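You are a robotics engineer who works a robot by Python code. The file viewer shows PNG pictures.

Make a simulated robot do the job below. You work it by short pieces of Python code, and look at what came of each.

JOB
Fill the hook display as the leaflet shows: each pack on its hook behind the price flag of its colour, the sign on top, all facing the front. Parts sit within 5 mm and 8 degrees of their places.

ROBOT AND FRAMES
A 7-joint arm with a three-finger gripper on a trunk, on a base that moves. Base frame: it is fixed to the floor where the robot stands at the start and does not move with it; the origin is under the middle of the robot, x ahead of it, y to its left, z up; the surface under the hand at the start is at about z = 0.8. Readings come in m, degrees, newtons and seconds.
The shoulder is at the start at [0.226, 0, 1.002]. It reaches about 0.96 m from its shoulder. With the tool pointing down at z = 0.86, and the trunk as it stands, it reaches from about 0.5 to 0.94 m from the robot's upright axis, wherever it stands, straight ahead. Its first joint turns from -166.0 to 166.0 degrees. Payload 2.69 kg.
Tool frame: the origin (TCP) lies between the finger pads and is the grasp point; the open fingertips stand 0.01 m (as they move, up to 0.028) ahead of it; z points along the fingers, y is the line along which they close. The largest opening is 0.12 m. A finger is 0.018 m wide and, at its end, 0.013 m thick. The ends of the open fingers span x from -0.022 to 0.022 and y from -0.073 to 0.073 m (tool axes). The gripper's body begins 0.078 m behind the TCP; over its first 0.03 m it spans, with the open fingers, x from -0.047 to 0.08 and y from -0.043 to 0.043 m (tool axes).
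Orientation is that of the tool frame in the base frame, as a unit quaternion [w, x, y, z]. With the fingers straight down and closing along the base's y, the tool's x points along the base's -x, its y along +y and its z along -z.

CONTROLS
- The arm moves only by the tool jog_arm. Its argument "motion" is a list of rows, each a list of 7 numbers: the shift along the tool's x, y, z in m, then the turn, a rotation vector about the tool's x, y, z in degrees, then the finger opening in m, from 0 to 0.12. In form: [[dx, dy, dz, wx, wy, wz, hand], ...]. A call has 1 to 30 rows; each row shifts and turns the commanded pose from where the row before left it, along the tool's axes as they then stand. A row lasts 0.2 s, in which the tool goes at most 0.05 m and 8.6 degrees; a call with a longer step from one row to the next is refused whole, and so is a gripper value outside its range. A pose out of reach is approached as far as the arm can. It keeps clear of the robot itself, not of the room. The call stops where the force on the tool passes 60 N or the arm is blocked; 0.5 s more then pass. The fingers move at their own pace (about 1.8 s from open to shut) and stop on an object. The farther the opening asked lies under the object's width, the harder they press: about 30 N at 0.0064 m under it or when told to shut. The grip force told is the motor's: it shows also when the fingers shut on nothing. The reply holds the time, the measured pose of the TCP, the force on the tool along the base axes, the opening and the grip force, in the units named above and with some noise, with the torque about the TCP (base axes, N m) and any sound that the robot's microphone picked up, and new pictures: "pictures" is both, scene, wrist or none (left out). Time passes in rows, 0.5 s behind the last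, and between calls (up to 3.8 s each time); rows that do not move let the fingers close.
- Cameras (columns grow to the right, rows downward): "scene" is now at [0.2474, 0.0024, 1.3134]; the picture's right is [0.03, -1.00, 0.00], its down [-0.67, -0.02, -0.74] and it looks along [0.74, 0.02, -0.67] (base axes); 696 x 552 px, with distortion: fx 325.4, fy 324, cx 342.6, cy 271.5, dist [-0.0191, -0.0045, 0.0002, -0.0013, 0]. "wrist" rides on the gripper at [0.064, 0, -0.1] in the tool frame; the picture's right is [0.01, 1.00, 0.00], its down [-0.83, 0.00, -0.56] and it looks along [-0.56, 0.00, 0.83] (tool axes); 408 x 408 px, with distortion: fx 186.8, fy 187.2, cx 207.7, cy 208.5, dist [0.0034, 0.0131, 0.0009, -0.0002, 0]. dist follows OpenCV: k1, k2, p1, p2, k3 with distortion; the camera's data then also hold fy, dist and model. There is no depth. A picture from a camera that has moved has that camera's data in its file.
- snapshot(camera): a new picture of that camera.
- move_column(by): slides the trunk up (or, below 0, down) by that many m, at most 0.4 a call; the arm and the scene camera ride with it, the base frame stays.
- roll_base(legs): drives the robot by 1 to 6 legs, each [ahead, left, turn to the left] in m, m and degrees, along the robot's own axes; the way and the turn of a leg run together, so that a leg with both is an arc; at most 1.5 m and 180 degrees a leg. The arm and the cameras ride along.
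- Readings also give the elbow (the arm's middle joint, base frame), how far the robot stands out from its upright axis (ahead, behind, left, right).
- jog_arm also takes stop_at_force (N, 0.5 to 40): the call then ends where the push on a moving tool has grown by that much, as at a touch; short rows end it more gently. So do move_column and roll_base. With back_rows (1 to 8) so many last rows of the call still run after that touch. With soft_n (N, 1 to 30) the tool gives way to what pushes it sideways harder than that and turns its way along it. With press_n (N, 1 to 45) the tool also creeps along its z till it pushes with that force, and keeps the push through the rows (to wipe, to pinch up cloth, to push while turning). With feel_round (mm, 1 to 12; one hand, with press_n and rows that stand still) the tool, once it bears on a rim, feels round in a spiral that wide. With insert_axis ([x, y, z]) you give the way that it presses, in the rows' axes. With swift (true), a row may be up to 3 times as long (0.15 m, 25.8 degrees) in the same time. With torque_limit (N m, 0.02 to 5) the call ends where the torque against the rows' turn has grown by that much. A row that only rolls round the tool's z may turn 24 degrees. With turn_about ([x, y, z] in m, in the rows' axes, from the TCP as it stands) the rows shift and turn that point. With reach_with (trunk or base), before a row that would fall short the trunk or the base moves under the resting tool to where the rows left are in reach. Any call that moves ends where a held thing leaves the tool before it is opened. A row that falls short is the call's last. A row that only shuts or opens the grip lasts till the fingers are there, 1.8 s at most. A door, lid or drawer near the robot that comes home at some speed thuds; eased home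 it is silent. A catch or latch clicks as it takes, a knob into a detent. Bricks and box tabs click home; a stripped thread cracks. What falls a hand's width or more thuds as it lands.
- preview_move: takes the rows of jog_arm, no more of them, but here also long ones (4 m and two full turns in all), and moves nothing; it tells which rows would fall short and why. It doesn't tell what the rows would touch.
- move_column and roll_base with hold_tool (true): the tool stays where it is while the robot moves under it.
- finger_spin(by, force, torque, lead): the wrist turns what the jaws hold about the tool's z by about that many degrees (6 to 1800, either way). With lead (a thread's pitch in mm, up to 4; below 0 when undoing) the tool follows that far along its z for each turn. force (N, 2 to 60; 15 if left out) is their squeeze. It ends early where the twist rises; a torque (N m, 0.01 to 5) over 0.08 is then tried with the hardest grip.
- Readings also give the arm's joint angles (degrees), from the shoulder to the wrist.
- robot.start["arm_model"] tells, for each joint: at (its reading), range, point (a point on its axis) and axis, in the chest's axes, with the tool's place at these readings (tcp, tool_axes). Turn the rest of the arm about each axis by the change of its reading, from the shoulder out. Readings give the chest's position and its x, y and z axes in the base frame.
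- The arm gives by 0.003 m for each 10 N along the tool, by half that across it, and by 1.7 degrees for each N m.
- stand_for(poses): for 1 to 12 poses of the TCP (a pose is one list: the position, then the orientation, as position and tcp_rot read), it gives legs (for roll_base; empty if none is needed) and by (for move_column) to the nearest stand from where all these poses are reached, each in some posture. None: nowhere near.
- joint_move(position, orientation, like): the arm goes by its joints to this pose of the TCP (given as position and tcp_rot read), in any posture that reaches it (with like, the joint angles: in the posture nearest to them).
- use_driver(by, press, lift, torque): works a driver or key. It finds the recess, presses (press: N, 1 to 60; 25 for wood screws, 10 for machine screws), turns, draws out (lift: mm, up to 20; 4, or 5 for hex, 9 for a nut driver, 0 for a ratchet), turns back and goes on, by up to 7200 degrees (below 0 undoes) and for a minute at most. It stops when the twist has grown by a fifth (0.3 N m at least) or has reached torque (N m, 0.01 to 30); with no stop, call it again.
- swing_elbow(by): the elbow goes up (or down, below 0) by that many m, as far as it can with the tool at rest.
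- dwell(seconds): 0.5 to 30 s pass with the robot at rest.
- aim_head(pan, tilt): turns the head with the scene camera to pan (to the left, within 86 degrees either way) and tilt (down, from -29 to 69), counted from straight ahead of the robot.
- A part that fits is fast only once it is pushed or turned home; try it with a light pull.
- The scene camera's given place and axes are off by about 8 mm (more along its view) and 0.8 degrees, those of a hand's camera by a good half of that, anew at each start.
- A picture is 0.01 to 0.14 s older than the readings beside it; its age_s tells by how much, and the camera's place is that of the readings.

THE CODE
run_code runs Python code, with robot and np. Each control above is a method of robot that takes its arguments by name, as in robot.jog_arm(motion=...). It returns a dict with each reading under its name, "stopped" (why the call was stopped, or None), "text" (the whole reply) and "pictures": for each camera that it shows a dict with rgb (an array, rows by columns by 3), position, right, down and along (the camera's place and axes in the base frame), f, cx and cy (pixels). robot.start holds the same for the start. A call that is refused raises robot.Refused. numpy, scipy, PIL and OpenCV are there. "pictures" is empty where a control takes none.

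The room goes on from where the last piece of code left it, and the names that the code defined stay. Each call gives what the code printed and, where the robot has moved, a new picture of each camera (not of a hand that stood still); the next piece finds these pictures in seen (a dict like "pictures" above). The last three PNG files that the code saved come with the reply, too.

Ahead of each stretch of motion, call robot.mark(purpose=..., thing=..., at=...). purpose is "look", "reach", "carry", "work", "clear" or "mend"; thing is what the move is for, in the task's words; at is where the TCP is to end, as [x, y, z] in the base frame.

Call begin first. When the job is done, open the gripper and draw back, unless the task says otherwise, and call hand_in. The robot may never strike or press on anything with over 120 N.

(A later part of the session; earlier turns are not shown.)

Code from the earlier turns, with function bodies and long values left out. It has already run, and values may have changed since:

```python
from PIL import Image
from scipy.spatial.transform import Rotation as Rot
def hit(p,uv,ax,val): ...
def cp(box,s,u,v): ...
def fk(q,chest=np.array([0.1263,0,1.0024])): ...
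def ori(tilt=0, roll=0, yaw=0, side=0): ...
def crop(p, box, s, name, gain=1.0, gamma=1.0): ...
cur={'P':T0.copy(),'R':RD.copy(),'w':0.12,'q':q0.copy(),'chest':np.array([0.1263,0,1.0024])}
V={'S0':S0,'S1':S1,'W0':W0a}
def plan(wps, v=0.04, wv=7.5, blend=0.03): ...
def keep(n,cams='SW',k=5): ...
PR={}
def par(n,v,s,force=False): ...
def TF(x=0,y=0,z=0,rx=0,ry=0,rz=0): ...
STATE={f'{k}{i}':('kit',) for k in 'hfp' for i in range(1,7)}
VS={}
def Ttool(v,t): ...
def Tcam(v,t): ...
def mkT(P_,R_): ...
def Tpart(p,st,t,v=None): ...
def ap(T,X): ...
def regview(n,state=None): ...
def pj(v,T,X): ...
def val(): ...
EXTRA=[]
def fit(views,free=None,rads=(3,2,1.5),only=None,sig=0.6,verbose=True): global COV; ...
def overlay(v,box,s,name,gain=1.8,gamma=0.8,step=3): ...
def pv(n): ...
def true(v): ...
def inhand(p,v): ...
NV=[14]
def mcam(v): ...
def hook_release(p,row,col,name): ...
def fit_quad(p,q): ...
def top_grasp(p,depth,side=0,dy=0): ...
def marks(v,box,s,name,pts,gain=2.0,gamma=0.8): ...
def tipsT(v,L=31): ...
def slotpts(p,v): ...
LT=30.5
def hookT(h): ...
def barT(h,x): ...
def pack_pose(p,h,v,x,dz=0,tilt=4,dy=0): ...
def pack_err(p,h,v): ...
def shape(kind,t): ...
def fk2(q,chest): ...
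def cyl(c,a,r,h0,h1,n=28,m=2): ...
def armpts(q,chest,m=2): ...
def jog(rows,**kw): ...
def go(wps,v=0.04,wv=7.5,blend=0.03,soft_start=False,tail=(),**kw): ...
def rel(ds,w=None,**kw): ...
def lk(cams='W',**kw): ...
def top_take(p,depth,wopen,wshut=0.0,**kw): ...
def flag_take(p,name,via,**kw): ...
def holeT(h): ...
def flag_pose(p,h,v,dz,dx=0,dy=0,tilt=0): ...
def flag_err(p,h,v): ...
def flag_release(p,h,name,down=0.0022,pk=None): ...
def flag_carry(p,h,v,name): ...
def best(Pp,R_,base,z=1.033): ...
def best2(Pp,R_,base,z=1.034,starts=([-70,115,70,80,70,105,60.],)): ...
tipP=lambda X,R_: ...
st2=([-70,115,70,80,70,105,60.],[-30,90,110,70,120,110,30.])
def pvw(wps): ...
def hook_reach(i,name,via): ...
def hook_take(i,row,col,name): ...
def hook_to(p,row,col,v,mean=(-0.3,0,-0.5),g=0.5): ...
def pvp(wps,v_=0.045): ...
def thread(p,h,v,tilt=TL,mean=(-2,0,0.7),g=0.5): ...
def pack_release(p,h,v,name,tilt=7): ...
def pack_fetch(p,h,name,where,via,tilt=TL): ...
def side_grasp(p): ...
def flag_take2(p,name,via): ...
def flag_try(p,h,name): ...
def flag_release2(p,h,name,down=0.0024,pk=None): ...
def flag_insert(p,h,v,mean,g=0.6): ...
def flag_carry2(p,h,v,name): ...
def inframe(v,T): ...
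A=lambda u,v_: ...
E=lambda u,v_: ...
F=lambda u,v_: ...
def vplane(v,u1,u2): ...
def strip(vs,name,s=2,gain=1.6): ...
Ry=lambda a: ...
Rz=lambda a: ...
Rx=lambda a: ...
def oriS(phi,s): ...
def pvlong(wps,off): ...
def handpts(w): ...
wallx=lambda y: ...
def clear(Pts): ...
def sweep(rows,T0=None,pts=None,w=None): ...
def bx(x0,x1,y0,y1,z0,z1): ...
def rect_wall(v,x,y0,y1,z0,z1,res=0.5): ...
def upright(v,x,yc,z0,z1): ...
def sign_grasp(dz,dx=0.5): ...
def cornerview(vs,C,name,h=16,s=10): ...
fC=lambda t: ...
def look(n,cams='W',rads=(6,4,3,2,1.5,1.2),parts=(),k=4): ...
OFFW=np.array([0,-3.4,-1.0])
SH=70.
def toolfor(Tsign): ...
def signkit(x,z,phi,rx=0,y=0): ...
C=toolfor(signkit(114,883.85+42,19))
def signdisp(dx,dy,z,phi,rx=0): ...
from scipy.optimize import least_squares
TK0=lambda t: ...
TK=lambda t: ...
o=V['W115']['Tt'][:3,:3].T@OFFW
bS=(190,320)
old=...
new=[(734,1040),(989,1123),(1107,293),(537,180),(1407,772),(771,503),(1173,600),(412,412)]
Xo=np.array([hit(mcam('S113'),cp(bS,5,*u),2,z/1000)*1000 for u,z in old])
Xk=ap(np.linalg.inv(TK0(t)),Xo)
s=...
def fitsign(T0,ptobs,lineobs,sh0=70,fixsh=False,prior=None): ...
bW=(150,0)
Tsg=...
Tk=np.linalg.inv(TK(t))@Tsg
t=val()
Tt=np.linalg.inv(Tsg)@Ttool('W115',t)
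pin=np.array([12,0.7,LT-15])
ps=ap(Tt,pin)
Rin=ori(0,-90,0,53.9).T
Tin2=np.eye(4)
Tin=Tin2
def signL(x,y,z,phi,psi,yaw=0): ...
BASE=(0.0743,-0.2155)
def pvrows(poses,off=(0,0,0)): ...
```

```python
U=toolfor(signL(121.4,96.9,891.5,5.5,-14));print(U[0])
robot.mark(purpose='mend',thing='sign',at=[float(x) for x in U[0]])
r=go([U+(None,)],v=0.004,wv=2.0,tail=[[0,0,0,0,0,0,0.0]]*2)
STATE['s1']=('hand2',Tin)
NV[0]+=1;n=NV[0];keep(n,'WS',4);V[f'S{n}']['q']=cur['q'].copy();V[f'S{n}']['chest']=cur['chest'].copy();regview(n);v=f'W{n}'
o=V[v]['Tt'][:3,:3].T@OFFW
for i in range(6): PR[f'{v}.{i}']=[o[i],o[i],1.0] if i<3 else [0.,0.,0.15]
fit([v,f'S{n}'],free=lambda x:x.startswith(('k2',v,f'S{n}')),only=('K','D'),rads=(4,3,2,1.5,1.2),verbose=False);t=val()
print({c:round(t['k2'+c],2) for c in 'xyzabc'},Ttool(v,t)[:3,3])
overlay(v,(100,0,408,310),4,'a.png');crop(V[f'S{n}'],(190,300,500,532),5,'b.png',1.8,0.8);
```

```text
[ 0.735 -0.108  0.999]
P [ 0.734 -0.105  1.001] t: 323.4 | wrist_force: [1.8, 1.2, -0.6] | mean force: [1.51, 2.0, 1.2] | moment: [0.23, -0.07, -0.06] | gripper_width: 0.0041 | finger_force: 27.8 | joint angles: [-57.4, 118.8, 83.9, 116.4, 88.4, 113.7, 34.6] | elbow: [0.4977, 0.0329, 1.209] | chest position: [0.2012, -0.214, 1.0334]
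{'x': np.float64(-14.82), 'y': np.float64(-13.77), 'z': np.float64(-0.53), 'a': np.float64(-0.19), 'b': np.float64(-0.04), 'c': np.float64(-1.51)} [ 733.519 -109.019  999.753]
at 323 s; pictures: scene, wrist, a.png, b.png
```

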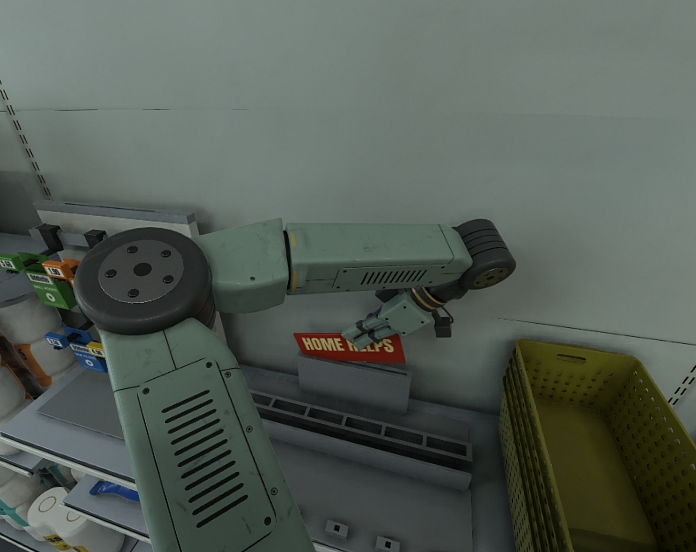

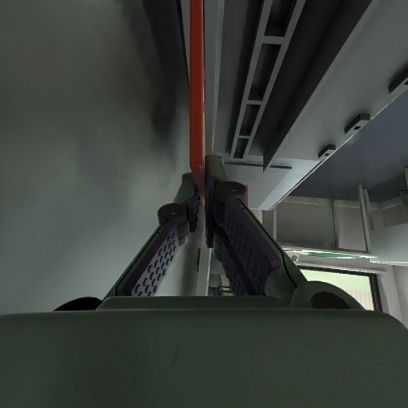

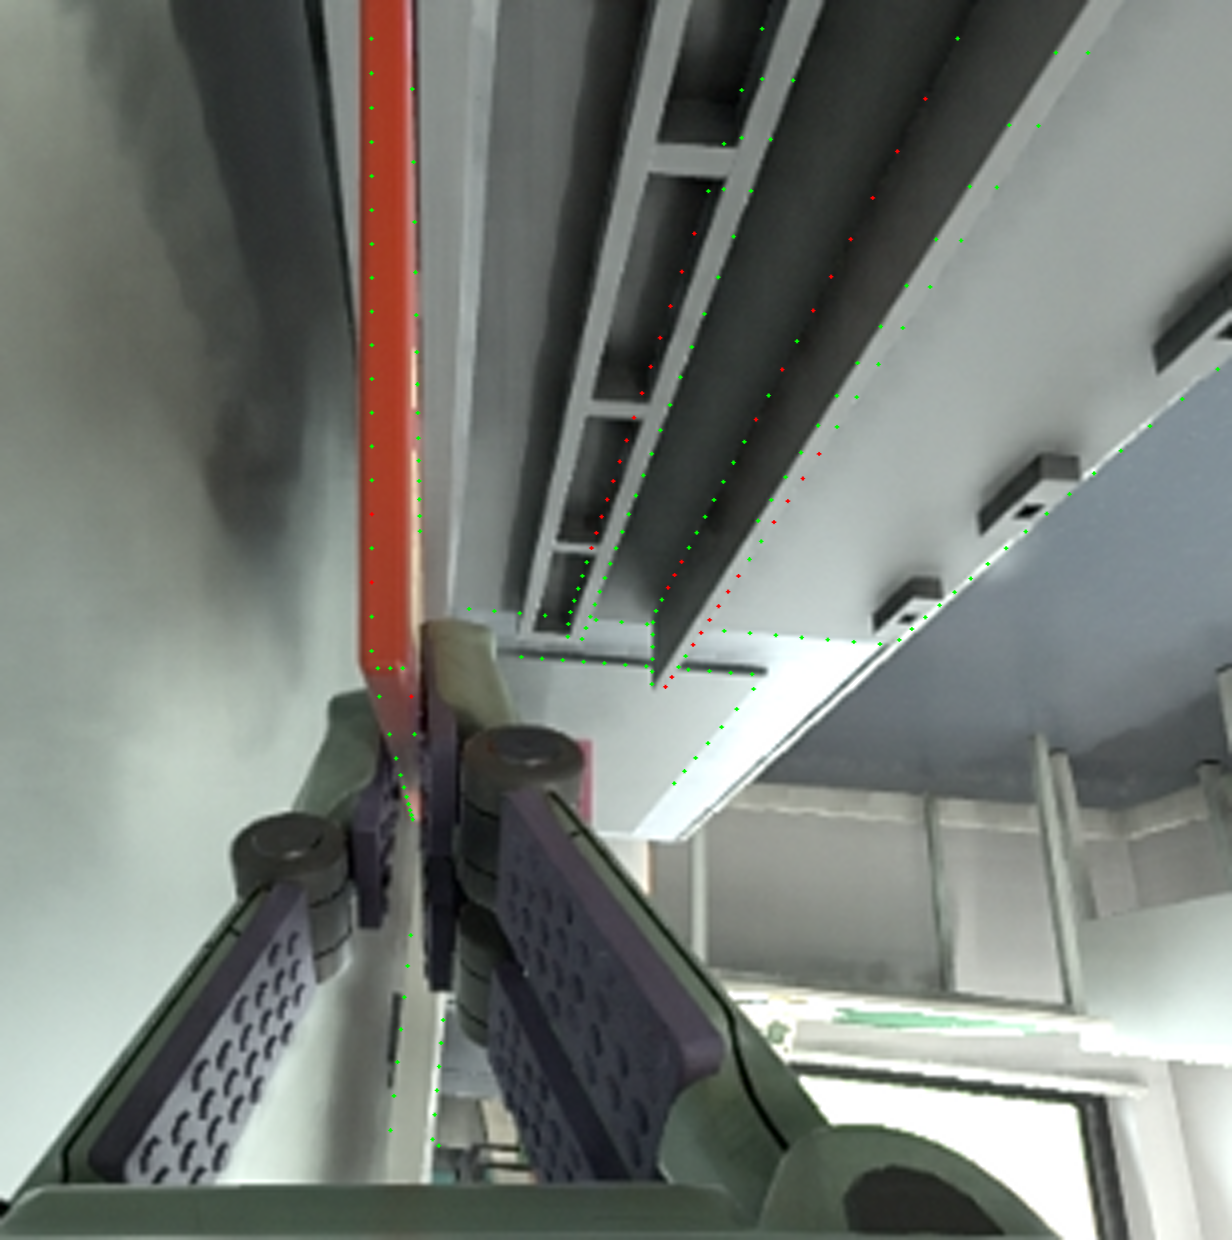

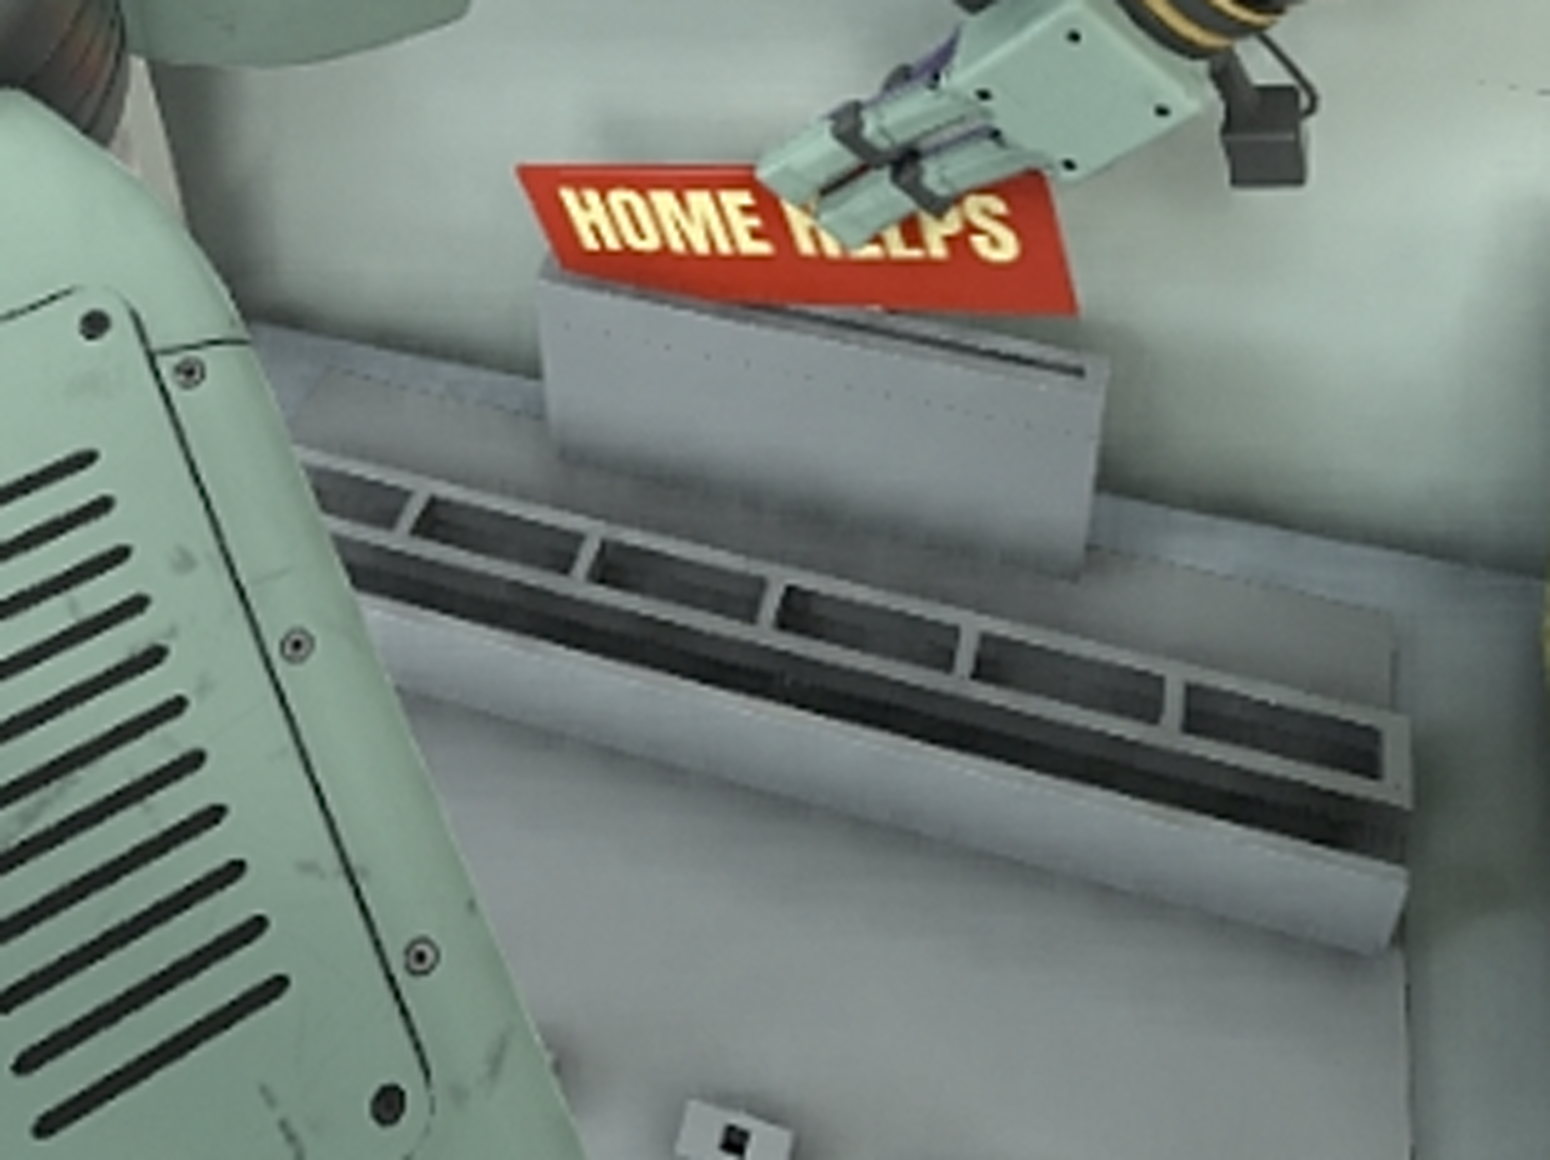

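```python
cur['P'],cur['R']=U[0].copy(),U[1].copy()
L1=toolfor(signL(122.2,96.7,897,5.5,-14));L2=toolfor(signL(122.0,96.5,915,7,-16))
spts=ap(Tin,np.array([(x,y,z) for x in (-1.5,1.5) for y in np.linspace(-100,100,21) for z in (0,-35,-SH)]))
def tp(X,phi,s): R_=oriS(phi,s);return tipP(X,R_),R_
H=toolfor(signdisp(0,4,1186,5.5,2));F=toolfor(signdisp(0,0,1168.5,5.5,0))
CW=[tp((0.685,-0.03,1.17),33,36),tp((0.675,0.08,1.27),40,42),tp((0.70,0.27,1.275),22,52),(H[0]+[-0.003,-0.008,0.012],H[1]),H]
for P_,R_ in [L1,L2]+CW+[F]: print(P_,best2(P_,R_,BASE,starts=st2),'hand wall',round(clear(ap(mkT(P_,R_),handpts(0.003)))['wall'],1),{k:round(x) for k,x in clear(ap(mkT(P_,R_),spts)).items() if x<60})
print(pvrows([L1,L2]+CW+[F]))
for phi in (4,5,6,7,8): print(phi,round(clear(ap(mkT(*toolfor(signdisp(0,0,1168.5,phi,0))),handpts(0.003)))['wall'],1))
```

```text
[ 0.734 -0.108  1.005] (3.3, array([-58., 121.,  84., 116.,  87., 112.,  35.])) hand wall 9.3 {'holder': 0, 'kit': 49, 'wall': 32}
[ 0.73  -0.104  1.027] (3.0, array([-61., 121.,  80., 116.,  86., 112.,  37.])) hand wall 14.1 {'holder': 6, 'wall': 32}
[ 0.672 -0.048  1.191] (2.9, array([-86., 121.,  47., 121.,  89., 112.,  40.])) hand wall 79.8 {'wall': 43}
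[0.661 0.059 1.287] (4.9, array([-94., 119.,  41., 109., 101., 110.,  59.])) hand wall 88.8 {'board': 25, 'rails': 56, 'wall': 50}
[0.693 0.246 1.292] (7.9, array([-86., 116.,  55.,  82., 123., 107.,  93.])) hand wall 51.5 {'board': 35, 'wall': 52}
[0.727 0.309 1.277] (9.0, array([-74., 115.,  63.,  64., 136., 106., 114.])) hand wall 8.6 {'board': 17, 'rails': 47, 'wall': 41}
[0.73  0.317 1.265] (10.0, array([-74., 114.,  64.,  64., 136., 105., 113.])) hand wall 5.5 {'board': 5, 'rails': 36, 'wall': 38}
[0.73  0.316 1.246] (10.3, array([-75., 114.,  65.,  66., 132., 105., 111.])) hand wall 5.6 {'board': 0, 'rails': 19, 'flags': 56, 'wall': 38}
would fall short: row 3, 4, 5, 6, 7, 8 (row 3: the arm would meet the robot's body; short by 0.106 m and 15.0 degrees; another posture of the arm reaches the last pose; with reach_with the robot looks for a place from which the rows are in reach)
4 3.0
5 4.7
6 6.5
7 8.2
8 9.9
at 323 s; pictures: scene, wrist
```

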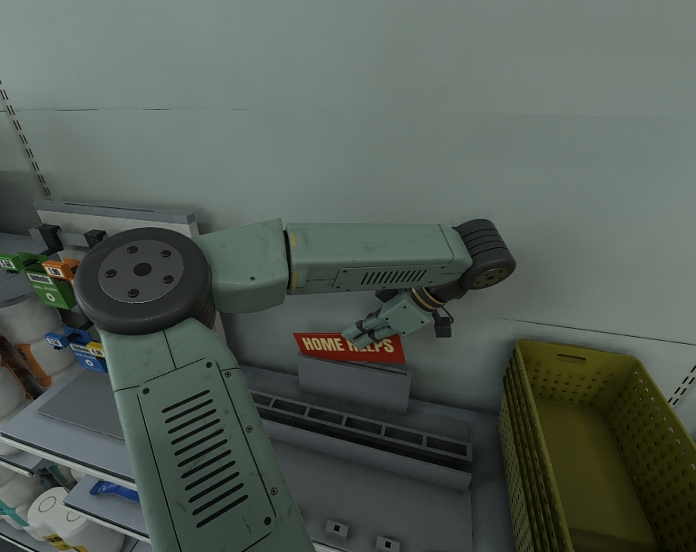

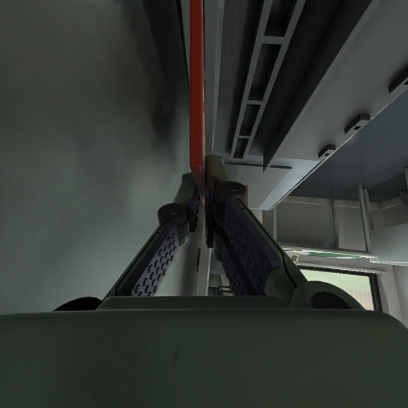

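```python
robot.mark(purpose='carry',thing='sign',at=[float(x) for x in F[0]])
L3=toolfor(signL(121.0,97.5,926,11,-19))
r=go([L1+(None,),L2+(None,),L3+(None,)],v=0.005,wv=2.0,blend=0.004,stop_at_force=6)
def lk2(rads=(4,3,2,1.5,1.2)):
    NV[0]+=1;n=NV[0];keep(n,'WS',6);V[f'S{n}']['q']=cur['q'].copy();V[f'S{n}']['chest']=cur['chest'].copy();regview(n);v=f'W{n}'
    o=V[v]['Tt'][:3,:3].T@OFFW
    for i in range(6): PR[f'{v}.{i}']=[o[i],o[i],1.0] if i<3 else [0.,0.,0.15]
    fit([v,f'S{n}'],free=lambda x:x.startswith(('k2',v,f'S{n}')),only=('K','D'),rads=rads,verbose=False);t=val();true(v)
    print(v,{c:round(t['k2'+c],2) for c in 'xyzabc'},Ttool(v,t)[:3,3]);return v
v=lk2();print(L3[0])
overlay(v,(100,0,408,310),4,'a.png');crop(V['S'+v[1:]],(230,270,480,470),6,'b.png',1.8,0.8);
```

```text
P [ 0.719 -0.093  1.043] t: 325.9 | wrist_force: [0.0, -0.6, 0.1] | moment: [0.0, 0.03, -0.02] | gripper_width: 0.0041 | finger_force: 27.5 | joint angles: [-66.1, 119.2, 73.2, 118.5, 85.9, 112.0, 36.3] | elbow: [0.4577, 0.0558, 1.2211] | chest position: [0.2011, -0.2139, 1.0335]
W117 {'x': np.float64(-14.77), 'y': np.float64(-11.18), 'z': np.float64(-1.35), 'a': np.float64(0.02), 'b': np.float64(-0.04), 'c': np.float64(-1.42)} [ 718.154  -96.948 1042.   ]
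[ 0.721 -0.097  1.042]
at 326 s; pictures: scene, wrist, a.png, b.png
```

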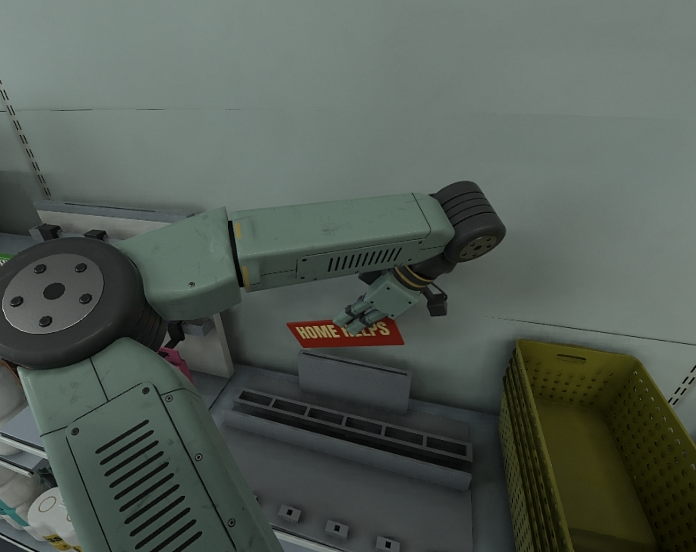

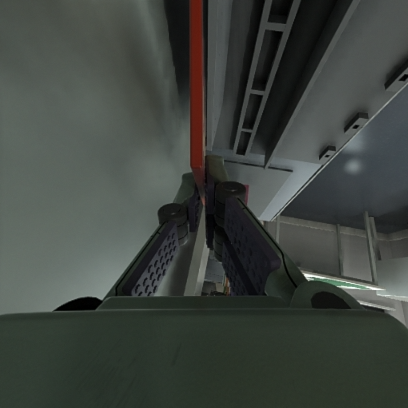

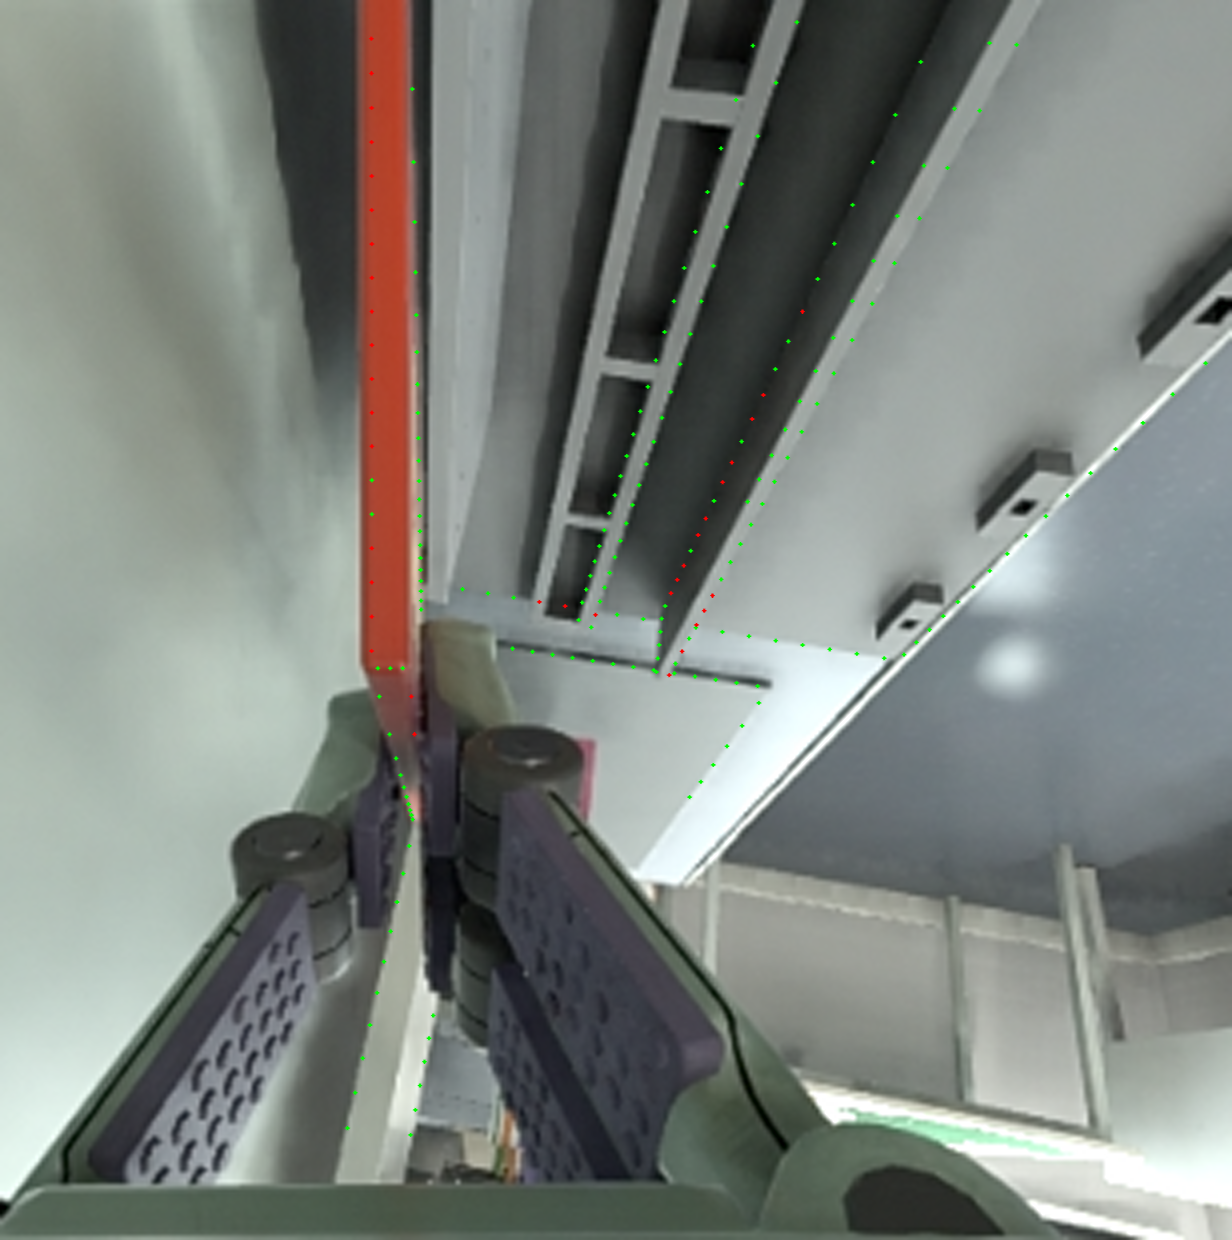

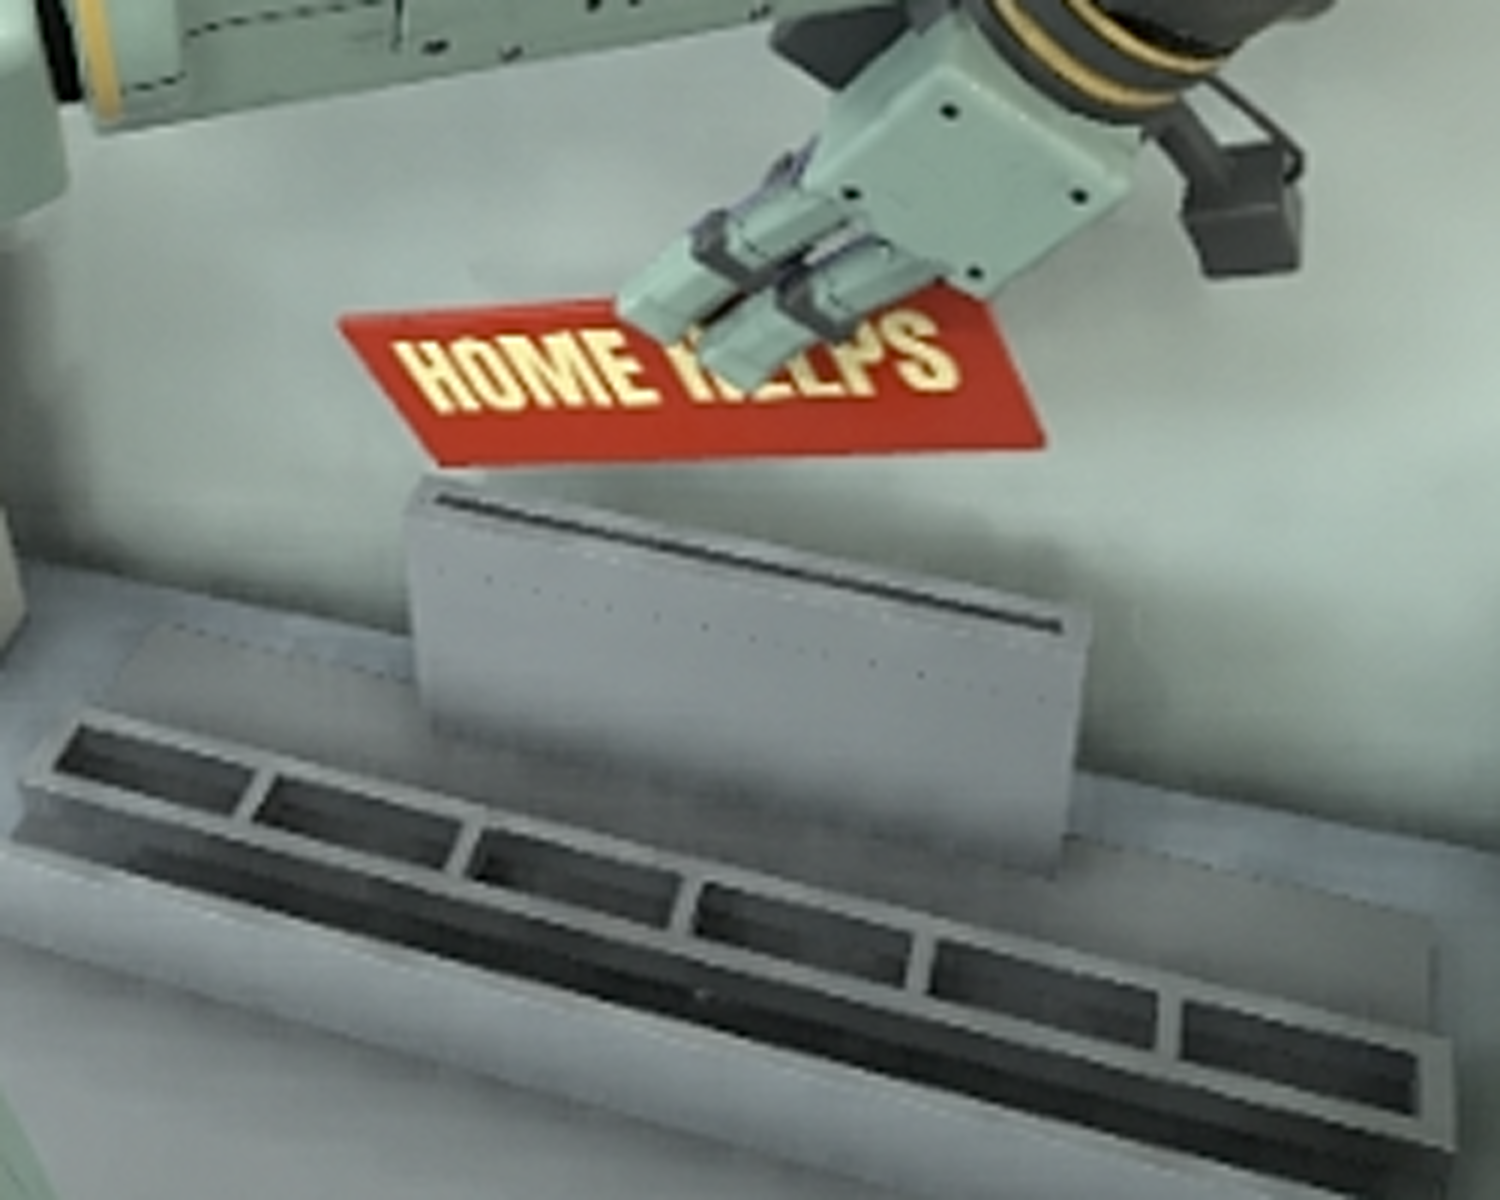

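```python
par('st',4.0,0.05,True);par('sw',200,0.1,True);par('sh',70,0.3,True)
def robot_solids(v,t):
    vv='W'+v[1:]
    if vv not in VS: return np.zeros((0,8,3))
    h=V[vv]['w']*500;B=[]
    for sg,xw in ((1,23.5),(-1,10.5)):
        B.append(bx(-xw,xw,sg*(h+.2),sg*(h+15),-30 if h>45 else -12,14 if h>55 else 29))
        zk=-22 if h>55 else -5
        b=bx(-xw-1,xw+1,sg*(h+1),sg*(h+19),-80,zk);b[0::2,1]=sg*np.array([17,40,17,40]);B.append(b)
    B.append(bx(-47,27,-60,60,-140,-77) if v[0]=='W' else bx(-42,42,-47,47,-140,-73))
    if v[0]=='S': B+=[bx(-28,28,0,28,-80,34),bx(-55,90,-25,25,-150,-85),bx(-45,45,-45,45,-295,-140)]
    S=ap(Ttool(vv,t),np.array(B))
    if v[0]=='S':
        pts=fk(V[v]['q'],V[v]['chest'])[2]*1000;E=[]
        for a_,b_,w_ in ((pts[1],pts[3],75),(pts[3],pts[5],50)):
            z=(b_-a_)/np.linalg.norm(b_-a_);x=np.cross(z,V[v]['Tc'][:3,3]-a_);x/=np.linalg.norm(x);T=np.eye(4);T[:3,:3]=np.stack([x,np.cross(z,x),z],1);T[:3,3]=a_
            E.append(ap(T,bx(-w_,w_,-30,30,-75,420)))
        S=np.concatenate([S,E])
    return S
for c in 'zab': par('k2'+c,0,0.02,True)
for i,s_ in enumerate((1,3,3,1.5,1,1)): PR[f's1hand2.{i}'][2]=s_
vs=['W116','S116','W117','S117']
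fC=lambda t:[(pj(v,Tcam(v,t),ap(Tpart('s1',VS[v]['s1'],t,v),np.array([[0,-100,0.],[0,100,0]])))[:,1]-[cp((100,0),4,0,667)[1],cp((100,0),4,0,822)[1]])/0.4 for v in ('W117',)]
EXTRA.append(fC)
fit(vs,free=lambda x:x.startswith(('k2','s1hand2')) or x.split('.')[0] in vs,rads=(4,3,2,1.5,1.2,1.2));EXTRA.remove(fC);t=val()
print(pv('s1hand2'),np.round([COV[f's1hand2.{i}'] for i in range(6)],2),{c:round(t['k2'+c],2) for c in 'xyc'})
for v in ('W116','W117'): print(Ttool(v,t)[:3,3]-V[v]['Tt'][:3,3])
Tin=inhand('s1','W117');Tt=np.linalg.inv(Tin);print(Rot.from_matrix(Tt[:3,:3]@ori(0,-90).T).as_euler('ZYX',degrees=True),ap(Tt,np.array([0,0.7,LT])))
overlay('W117',(150,0,270,260),4,'a.png');overlay('S117',(270,290,430,400),8,'b.png',1.6);true('W117')
spts=ap(Tin,np.array([(x,y,z) for x in (-2,2) for y in np.linspace(-100,100,21) for z in (0,-35,-SH)]))
def tp(X,phi,s,yaw=0): R_=Rz(yaw)@oriS(phi,s);return tipP(X,R_),R_
for X in [(0.70,-0.035,1.12),(0.70,0.01,1.2),(0.70,0.09,1.265),(0.70,0.18,1.275)]:
    for phi,s_,yw in [(25,30,0),(33,30,0),(40,32,0),(40,32,10),(45,36,0),(45,36,10),(35,42,0),(35,48,0)]:
        P_,R_=tp(X,phi,s_,yw);print(X,phi,s_,yw,best2(P_,R_,BASE,starts=st2)[0],{k:round(x) for k,x in clear(ap(mkT(P_,R_),spts)).items() if x<45})
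```

```text
rad 4 n 693 free 36 med 0.599 -> 0.308
rad 3 n 707 free 36 med 0.258 -> 0.256
rad 2 n 696 free 36 med 0.226 -> 0.223
rad 1.5 n 686 free 36 med 0.21 -> 0.196
rad 1.2 n 679 free 36 med 0.189 -> 0.186
rad 1.2 n 672 free 36 med 0.184 -> 0.181
[ 0.09 -0.01  0.13  0.03 -0.22  0.16] [0.15 0.81 0.3  0.14 0.11 0.07] {'x': np.float64(-14.81), 'y': np.float64(-11.68), 'c': np.float64(-1.52)}
[-0.583 -3.319 -1.458]
[-0.009 -3.712 -0.397]
[-0.158  0.219 53.865] [ -0.169 -15.142 -10.751]
(0.7, -0.035, 1.12) 25 30 0 5.4 {'wall': 35}
(0.7, -0.035, 1.12) 33 30 0 8.3 {'wall': 23}
(0.7, -0.035, 1.12) 40 32 0 9.6 {'wall': 15}
(0.7, -0.035, 1.12) 40 32 10 4.7 {'wall': 31}
(0.7, -0.035, 1.12) 45 36 0 8.8 {'wall': 13}
(0.7, -0.035, 1.12) 45 36 10 3.4 {'wall': 30}
(0.7, -0.035, 1.12) 35 42 0 2.9 {'wall': 31}
(0.7, -0.035, 1.12) 35 48 0 -0.1 {'wall': 37}
(0.7, 0.01, 1.2) 25 30 0 2.5 {'wall': 35}
(0.7, 0.01, 1.2) 33 30 0 5.9 {'wall': 23}
(0.7, 0.01, 1.2) 40 32 0 8.2 {'wall': 15}
(0.7, 0.01, 1.2) 40 32 10 3.5 {'wall': 30}
(0.7, 0.01, 1.2) 45 36 0 8.4 {'wall': 13}
(0.7, 0.01, 1.2) 45 36 10 3.1 {'wall': 30}
(0.7, 0.01, 1.2) 35 42 0 2.1 {'wall': 31}
(0.7, 0.01, 1.2) 35 48 0 -0.3 {'wall': 37}
(0.7, 0.09, 1.265) 25 30 0 1.5 {'board': 14, 'rails': 31, 'wall': 34}
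(0.7, 0.09, 1.265) 33 30 0 5.4 {'board': 15, 'rails': 42, 'wall': 22}
(0.7, 0.09, 1.265) 40 32 0 8.5 {'board': 19, 'wall': 14}
(0.7, 0.09, 1.265) 40 32 10 4.4 {'board': 7, 'rails': 42, 'wall': 30}
(0.7, 0.09, 1.265) 45 36 0 9.8 {'board': 24, 'wall': 12}
(0.7, 0.09, 1.265) 45 36 10 5.1 {'board': 17, 'wall': 29}
(0.7, 0.09, 1.265) 35 42 0 3.7 {'board': 16, 'wall': 30}
(0.7, 0.09, 1.265) 35 48 0 2.1 {'board': 25, 'wall': 36}
(0.7, 0.18, 1.275) 25 30 0 4.3 {'board': 2, 'rails': 34, 'wall': 33}
(0.7, 0.18, 1.275) 33 30 0 8.5 {'board': 10, 'wall': 21}
(0.7, 0.18, 1.275) 40 32 0 12.2 {'board': 22, 'wall': 13}
(0.7, 0.18, 1.275) 40 32 10 8.6 {'board': 17, 'wall': 29}
(0.7, 0.18, 1.275) 45 36 0 14.3 {'board': 32, 'wall': 11}
(0.7, 0.18, 1.275) 45 36 10 10.0 {'board': 27, 'wall': 28}
(0.7, 0.18, 1.275) 35 42 0 8.4 {'board': 26, 'wall': 29}
(0.7, 0.18, 1.275) 35 48 0 7.5 {'board': 35, 'wall': 36}
at 326 s; pictures: a.png, b.png
```

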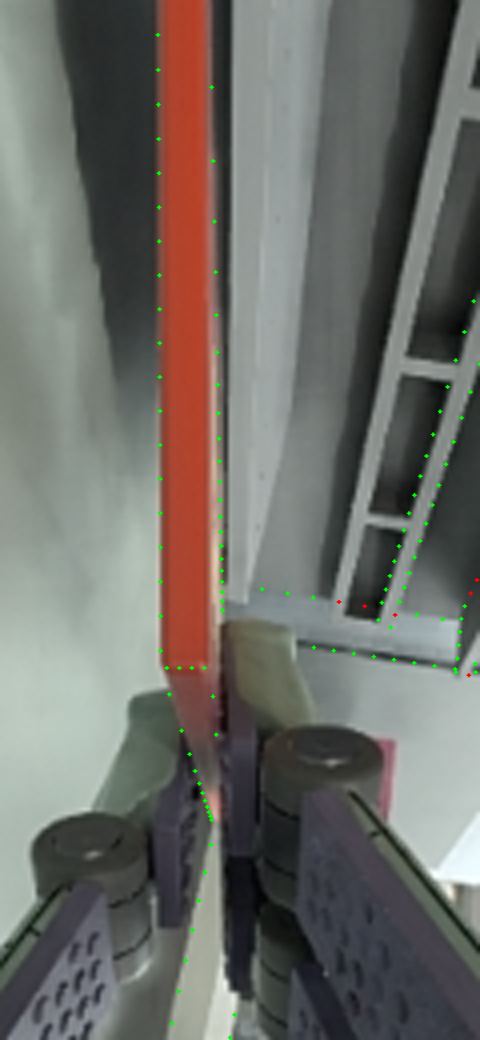

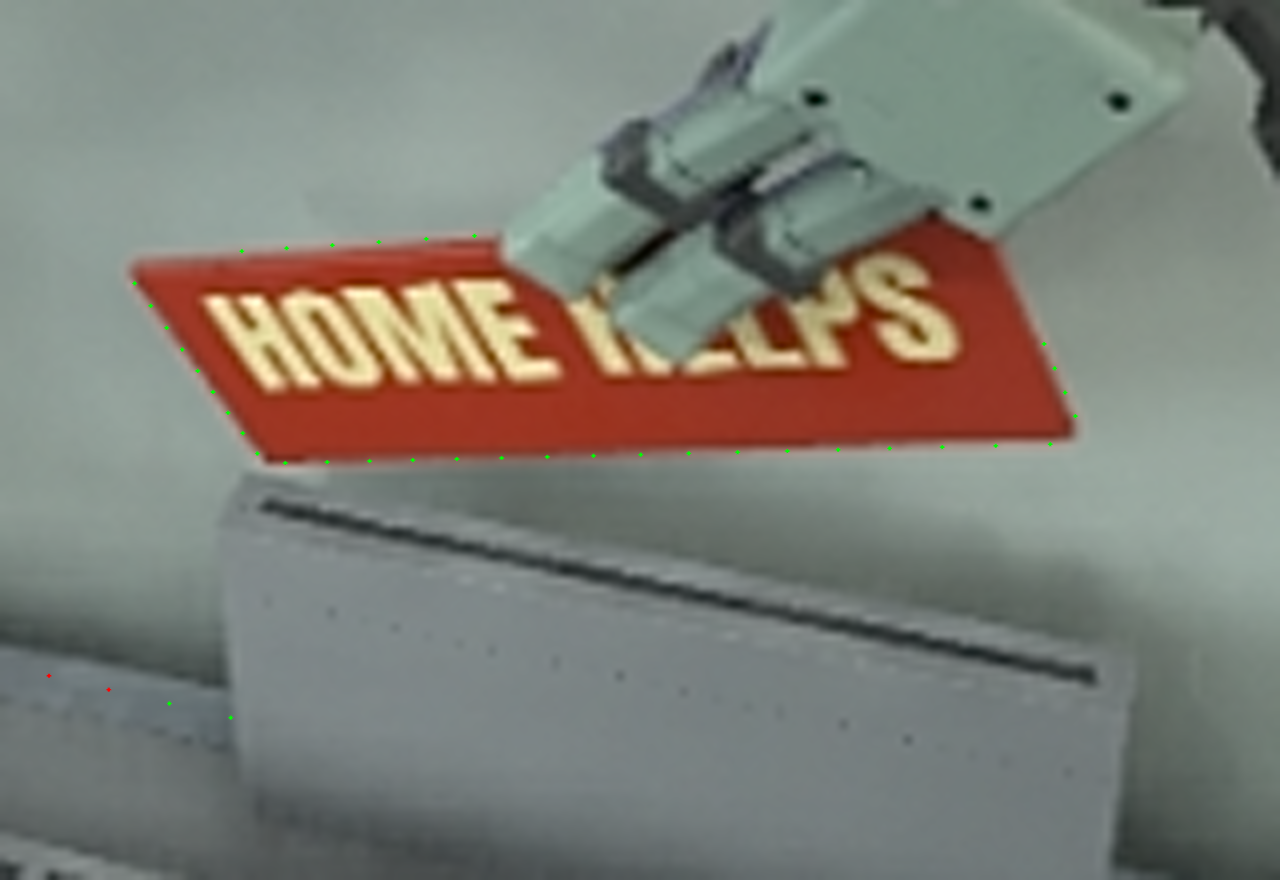

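```python
H=toolfor(signdisp(-2.5,2,1181+12,6.5,2));F=toolfor(signdisp(0,0,1168.5,4,0))
CW=[tp((0.695,-0.038,1.115),32,31),tp((0.685,0.01,1.21),43,33),tp((0.685,0.09,1.282),46,36),tp((0.69,0.19,1.288),36,46),tp((0.708,0.29,1.275),17,54),H]
for P_,R_ in CW+[F]:
    m,q=best2(P_,R_,BASE,starts=st2);A=armpts(q,np.array([0.201,-0.214,1.033]));AP=np.concatenate(list(A.values()))
    print(P_,m,q,{k:round(x) for k,x in clear(AP).items() if x<90})
wpc=[x+(None,) for x in CW]
rows=plan(wpc,0.03,5.5,0.05);print(len(rows),sweep(rows,w=0.004),sweep(rows,pts=spts));print(robot.preview_move(motion=rows)['text'])
```

```text
[ 0.681 -0.054  1.137] 7.5 [-85. 116.  51. 126.  90. 107.  37.] {}
[ 0.668 -0.007  1.229] 8.5 [-92. 116.  41. 120.  95. 107.  45.] {}
[0.667 0.072 1.299] 9.3 [-94. 115.  38. 107. 102. 106.  60.] {}
[0.678 0.168 1.305] 8.1 [-92. 116.  47.  95. 113. 107.  76.] {}
[0.703 0.265 1.292] 7.7 [-82. 116.  58.  77. 127. 107.  99.] {'wall': 61}
[0.726 0.315 1.272] 9.8 [-74. 114.  63.  64. 136. 105. 113.] {'wall': 9}
[0.732 0.316 1.246] 10.0 [-74. 114.  66.  64. 133. 105. 112.] {'wall': 0}
21 {'board': (55.7, 20), 'rails': (84.3, 20), 'packs': (119.5, 20), 'flags': (105.0, 20), 'basket': (145.7, 0), 'holder': (105.0, 0), 'kit': (160.3, 0), 'leaf': (197.4, 20), 'wall': (10.0, 20)} {'board': (11.8, 20), 'rails': (42.1, 20), 'packs': (93.6, 20), 'flags': (73.4, 20), 'basket': (172.4, 0), 'holder': (22.9, 0), 'kit': (83.1, 0), 'leaf': (92.1, 20), 'wall': (25.5, 10)}
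every row is in reach
at 326 s; pictures: scene, wrist
```

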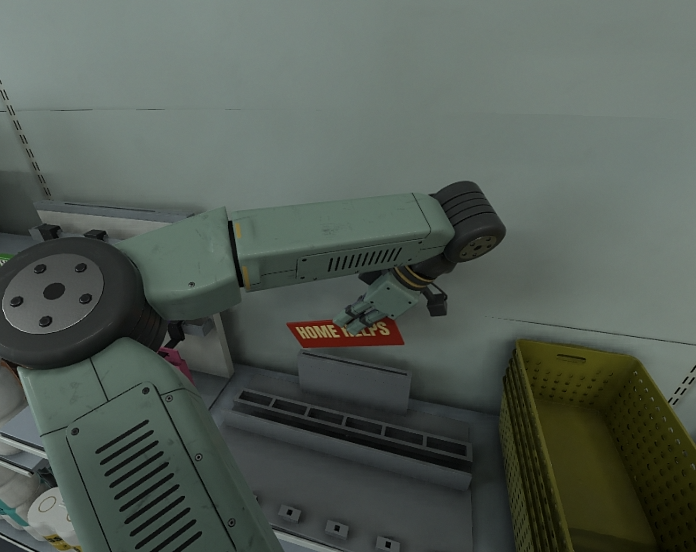

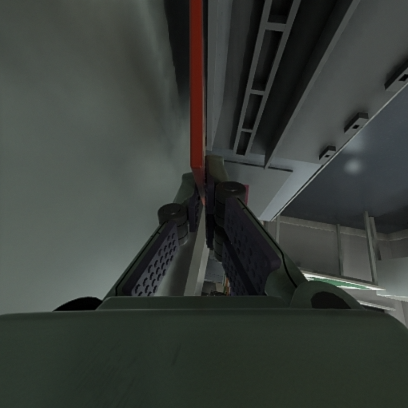

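```python
ims=[]
for v,box in (('S111',(380,120,510,260)),('S117',(400,160,530,300)),('S110',(205,5,335,145))):
    p,a=fk2(V[v]['q'],V[v]['chest']);pts=cyl(p[5],a[5],33,-36,36,m=4);ims.append(marks(v,box,4,None,pts,2.0))
    print(p[5],ap(np.linalg.inv(Ttool(v,val())),p[5]))
Image.fromarray(np.hstack(ims)).save('a.png')
ims=[overlay('W81',(0,110,130,280),6,None),overlay('W91',(0,110,130,280),6,None)];Image.fromarray(np.hstack(ims)).save('b.png')
crop(V['S113'],(20,180,220,260),8,'c.png',1.8,0.8);
```

```text
[ 599.565 -195.803 1289.453] [  -1.422    1.635 -237.367]
[ 680.046 -229.382 1233.447] [  -1.639   -0.657 -235.189]
[ 514.384  246.327 1391.668] [   0.312    2.426 -235.198]
at 326 s; pictures: a.png, b.png, c.png
```

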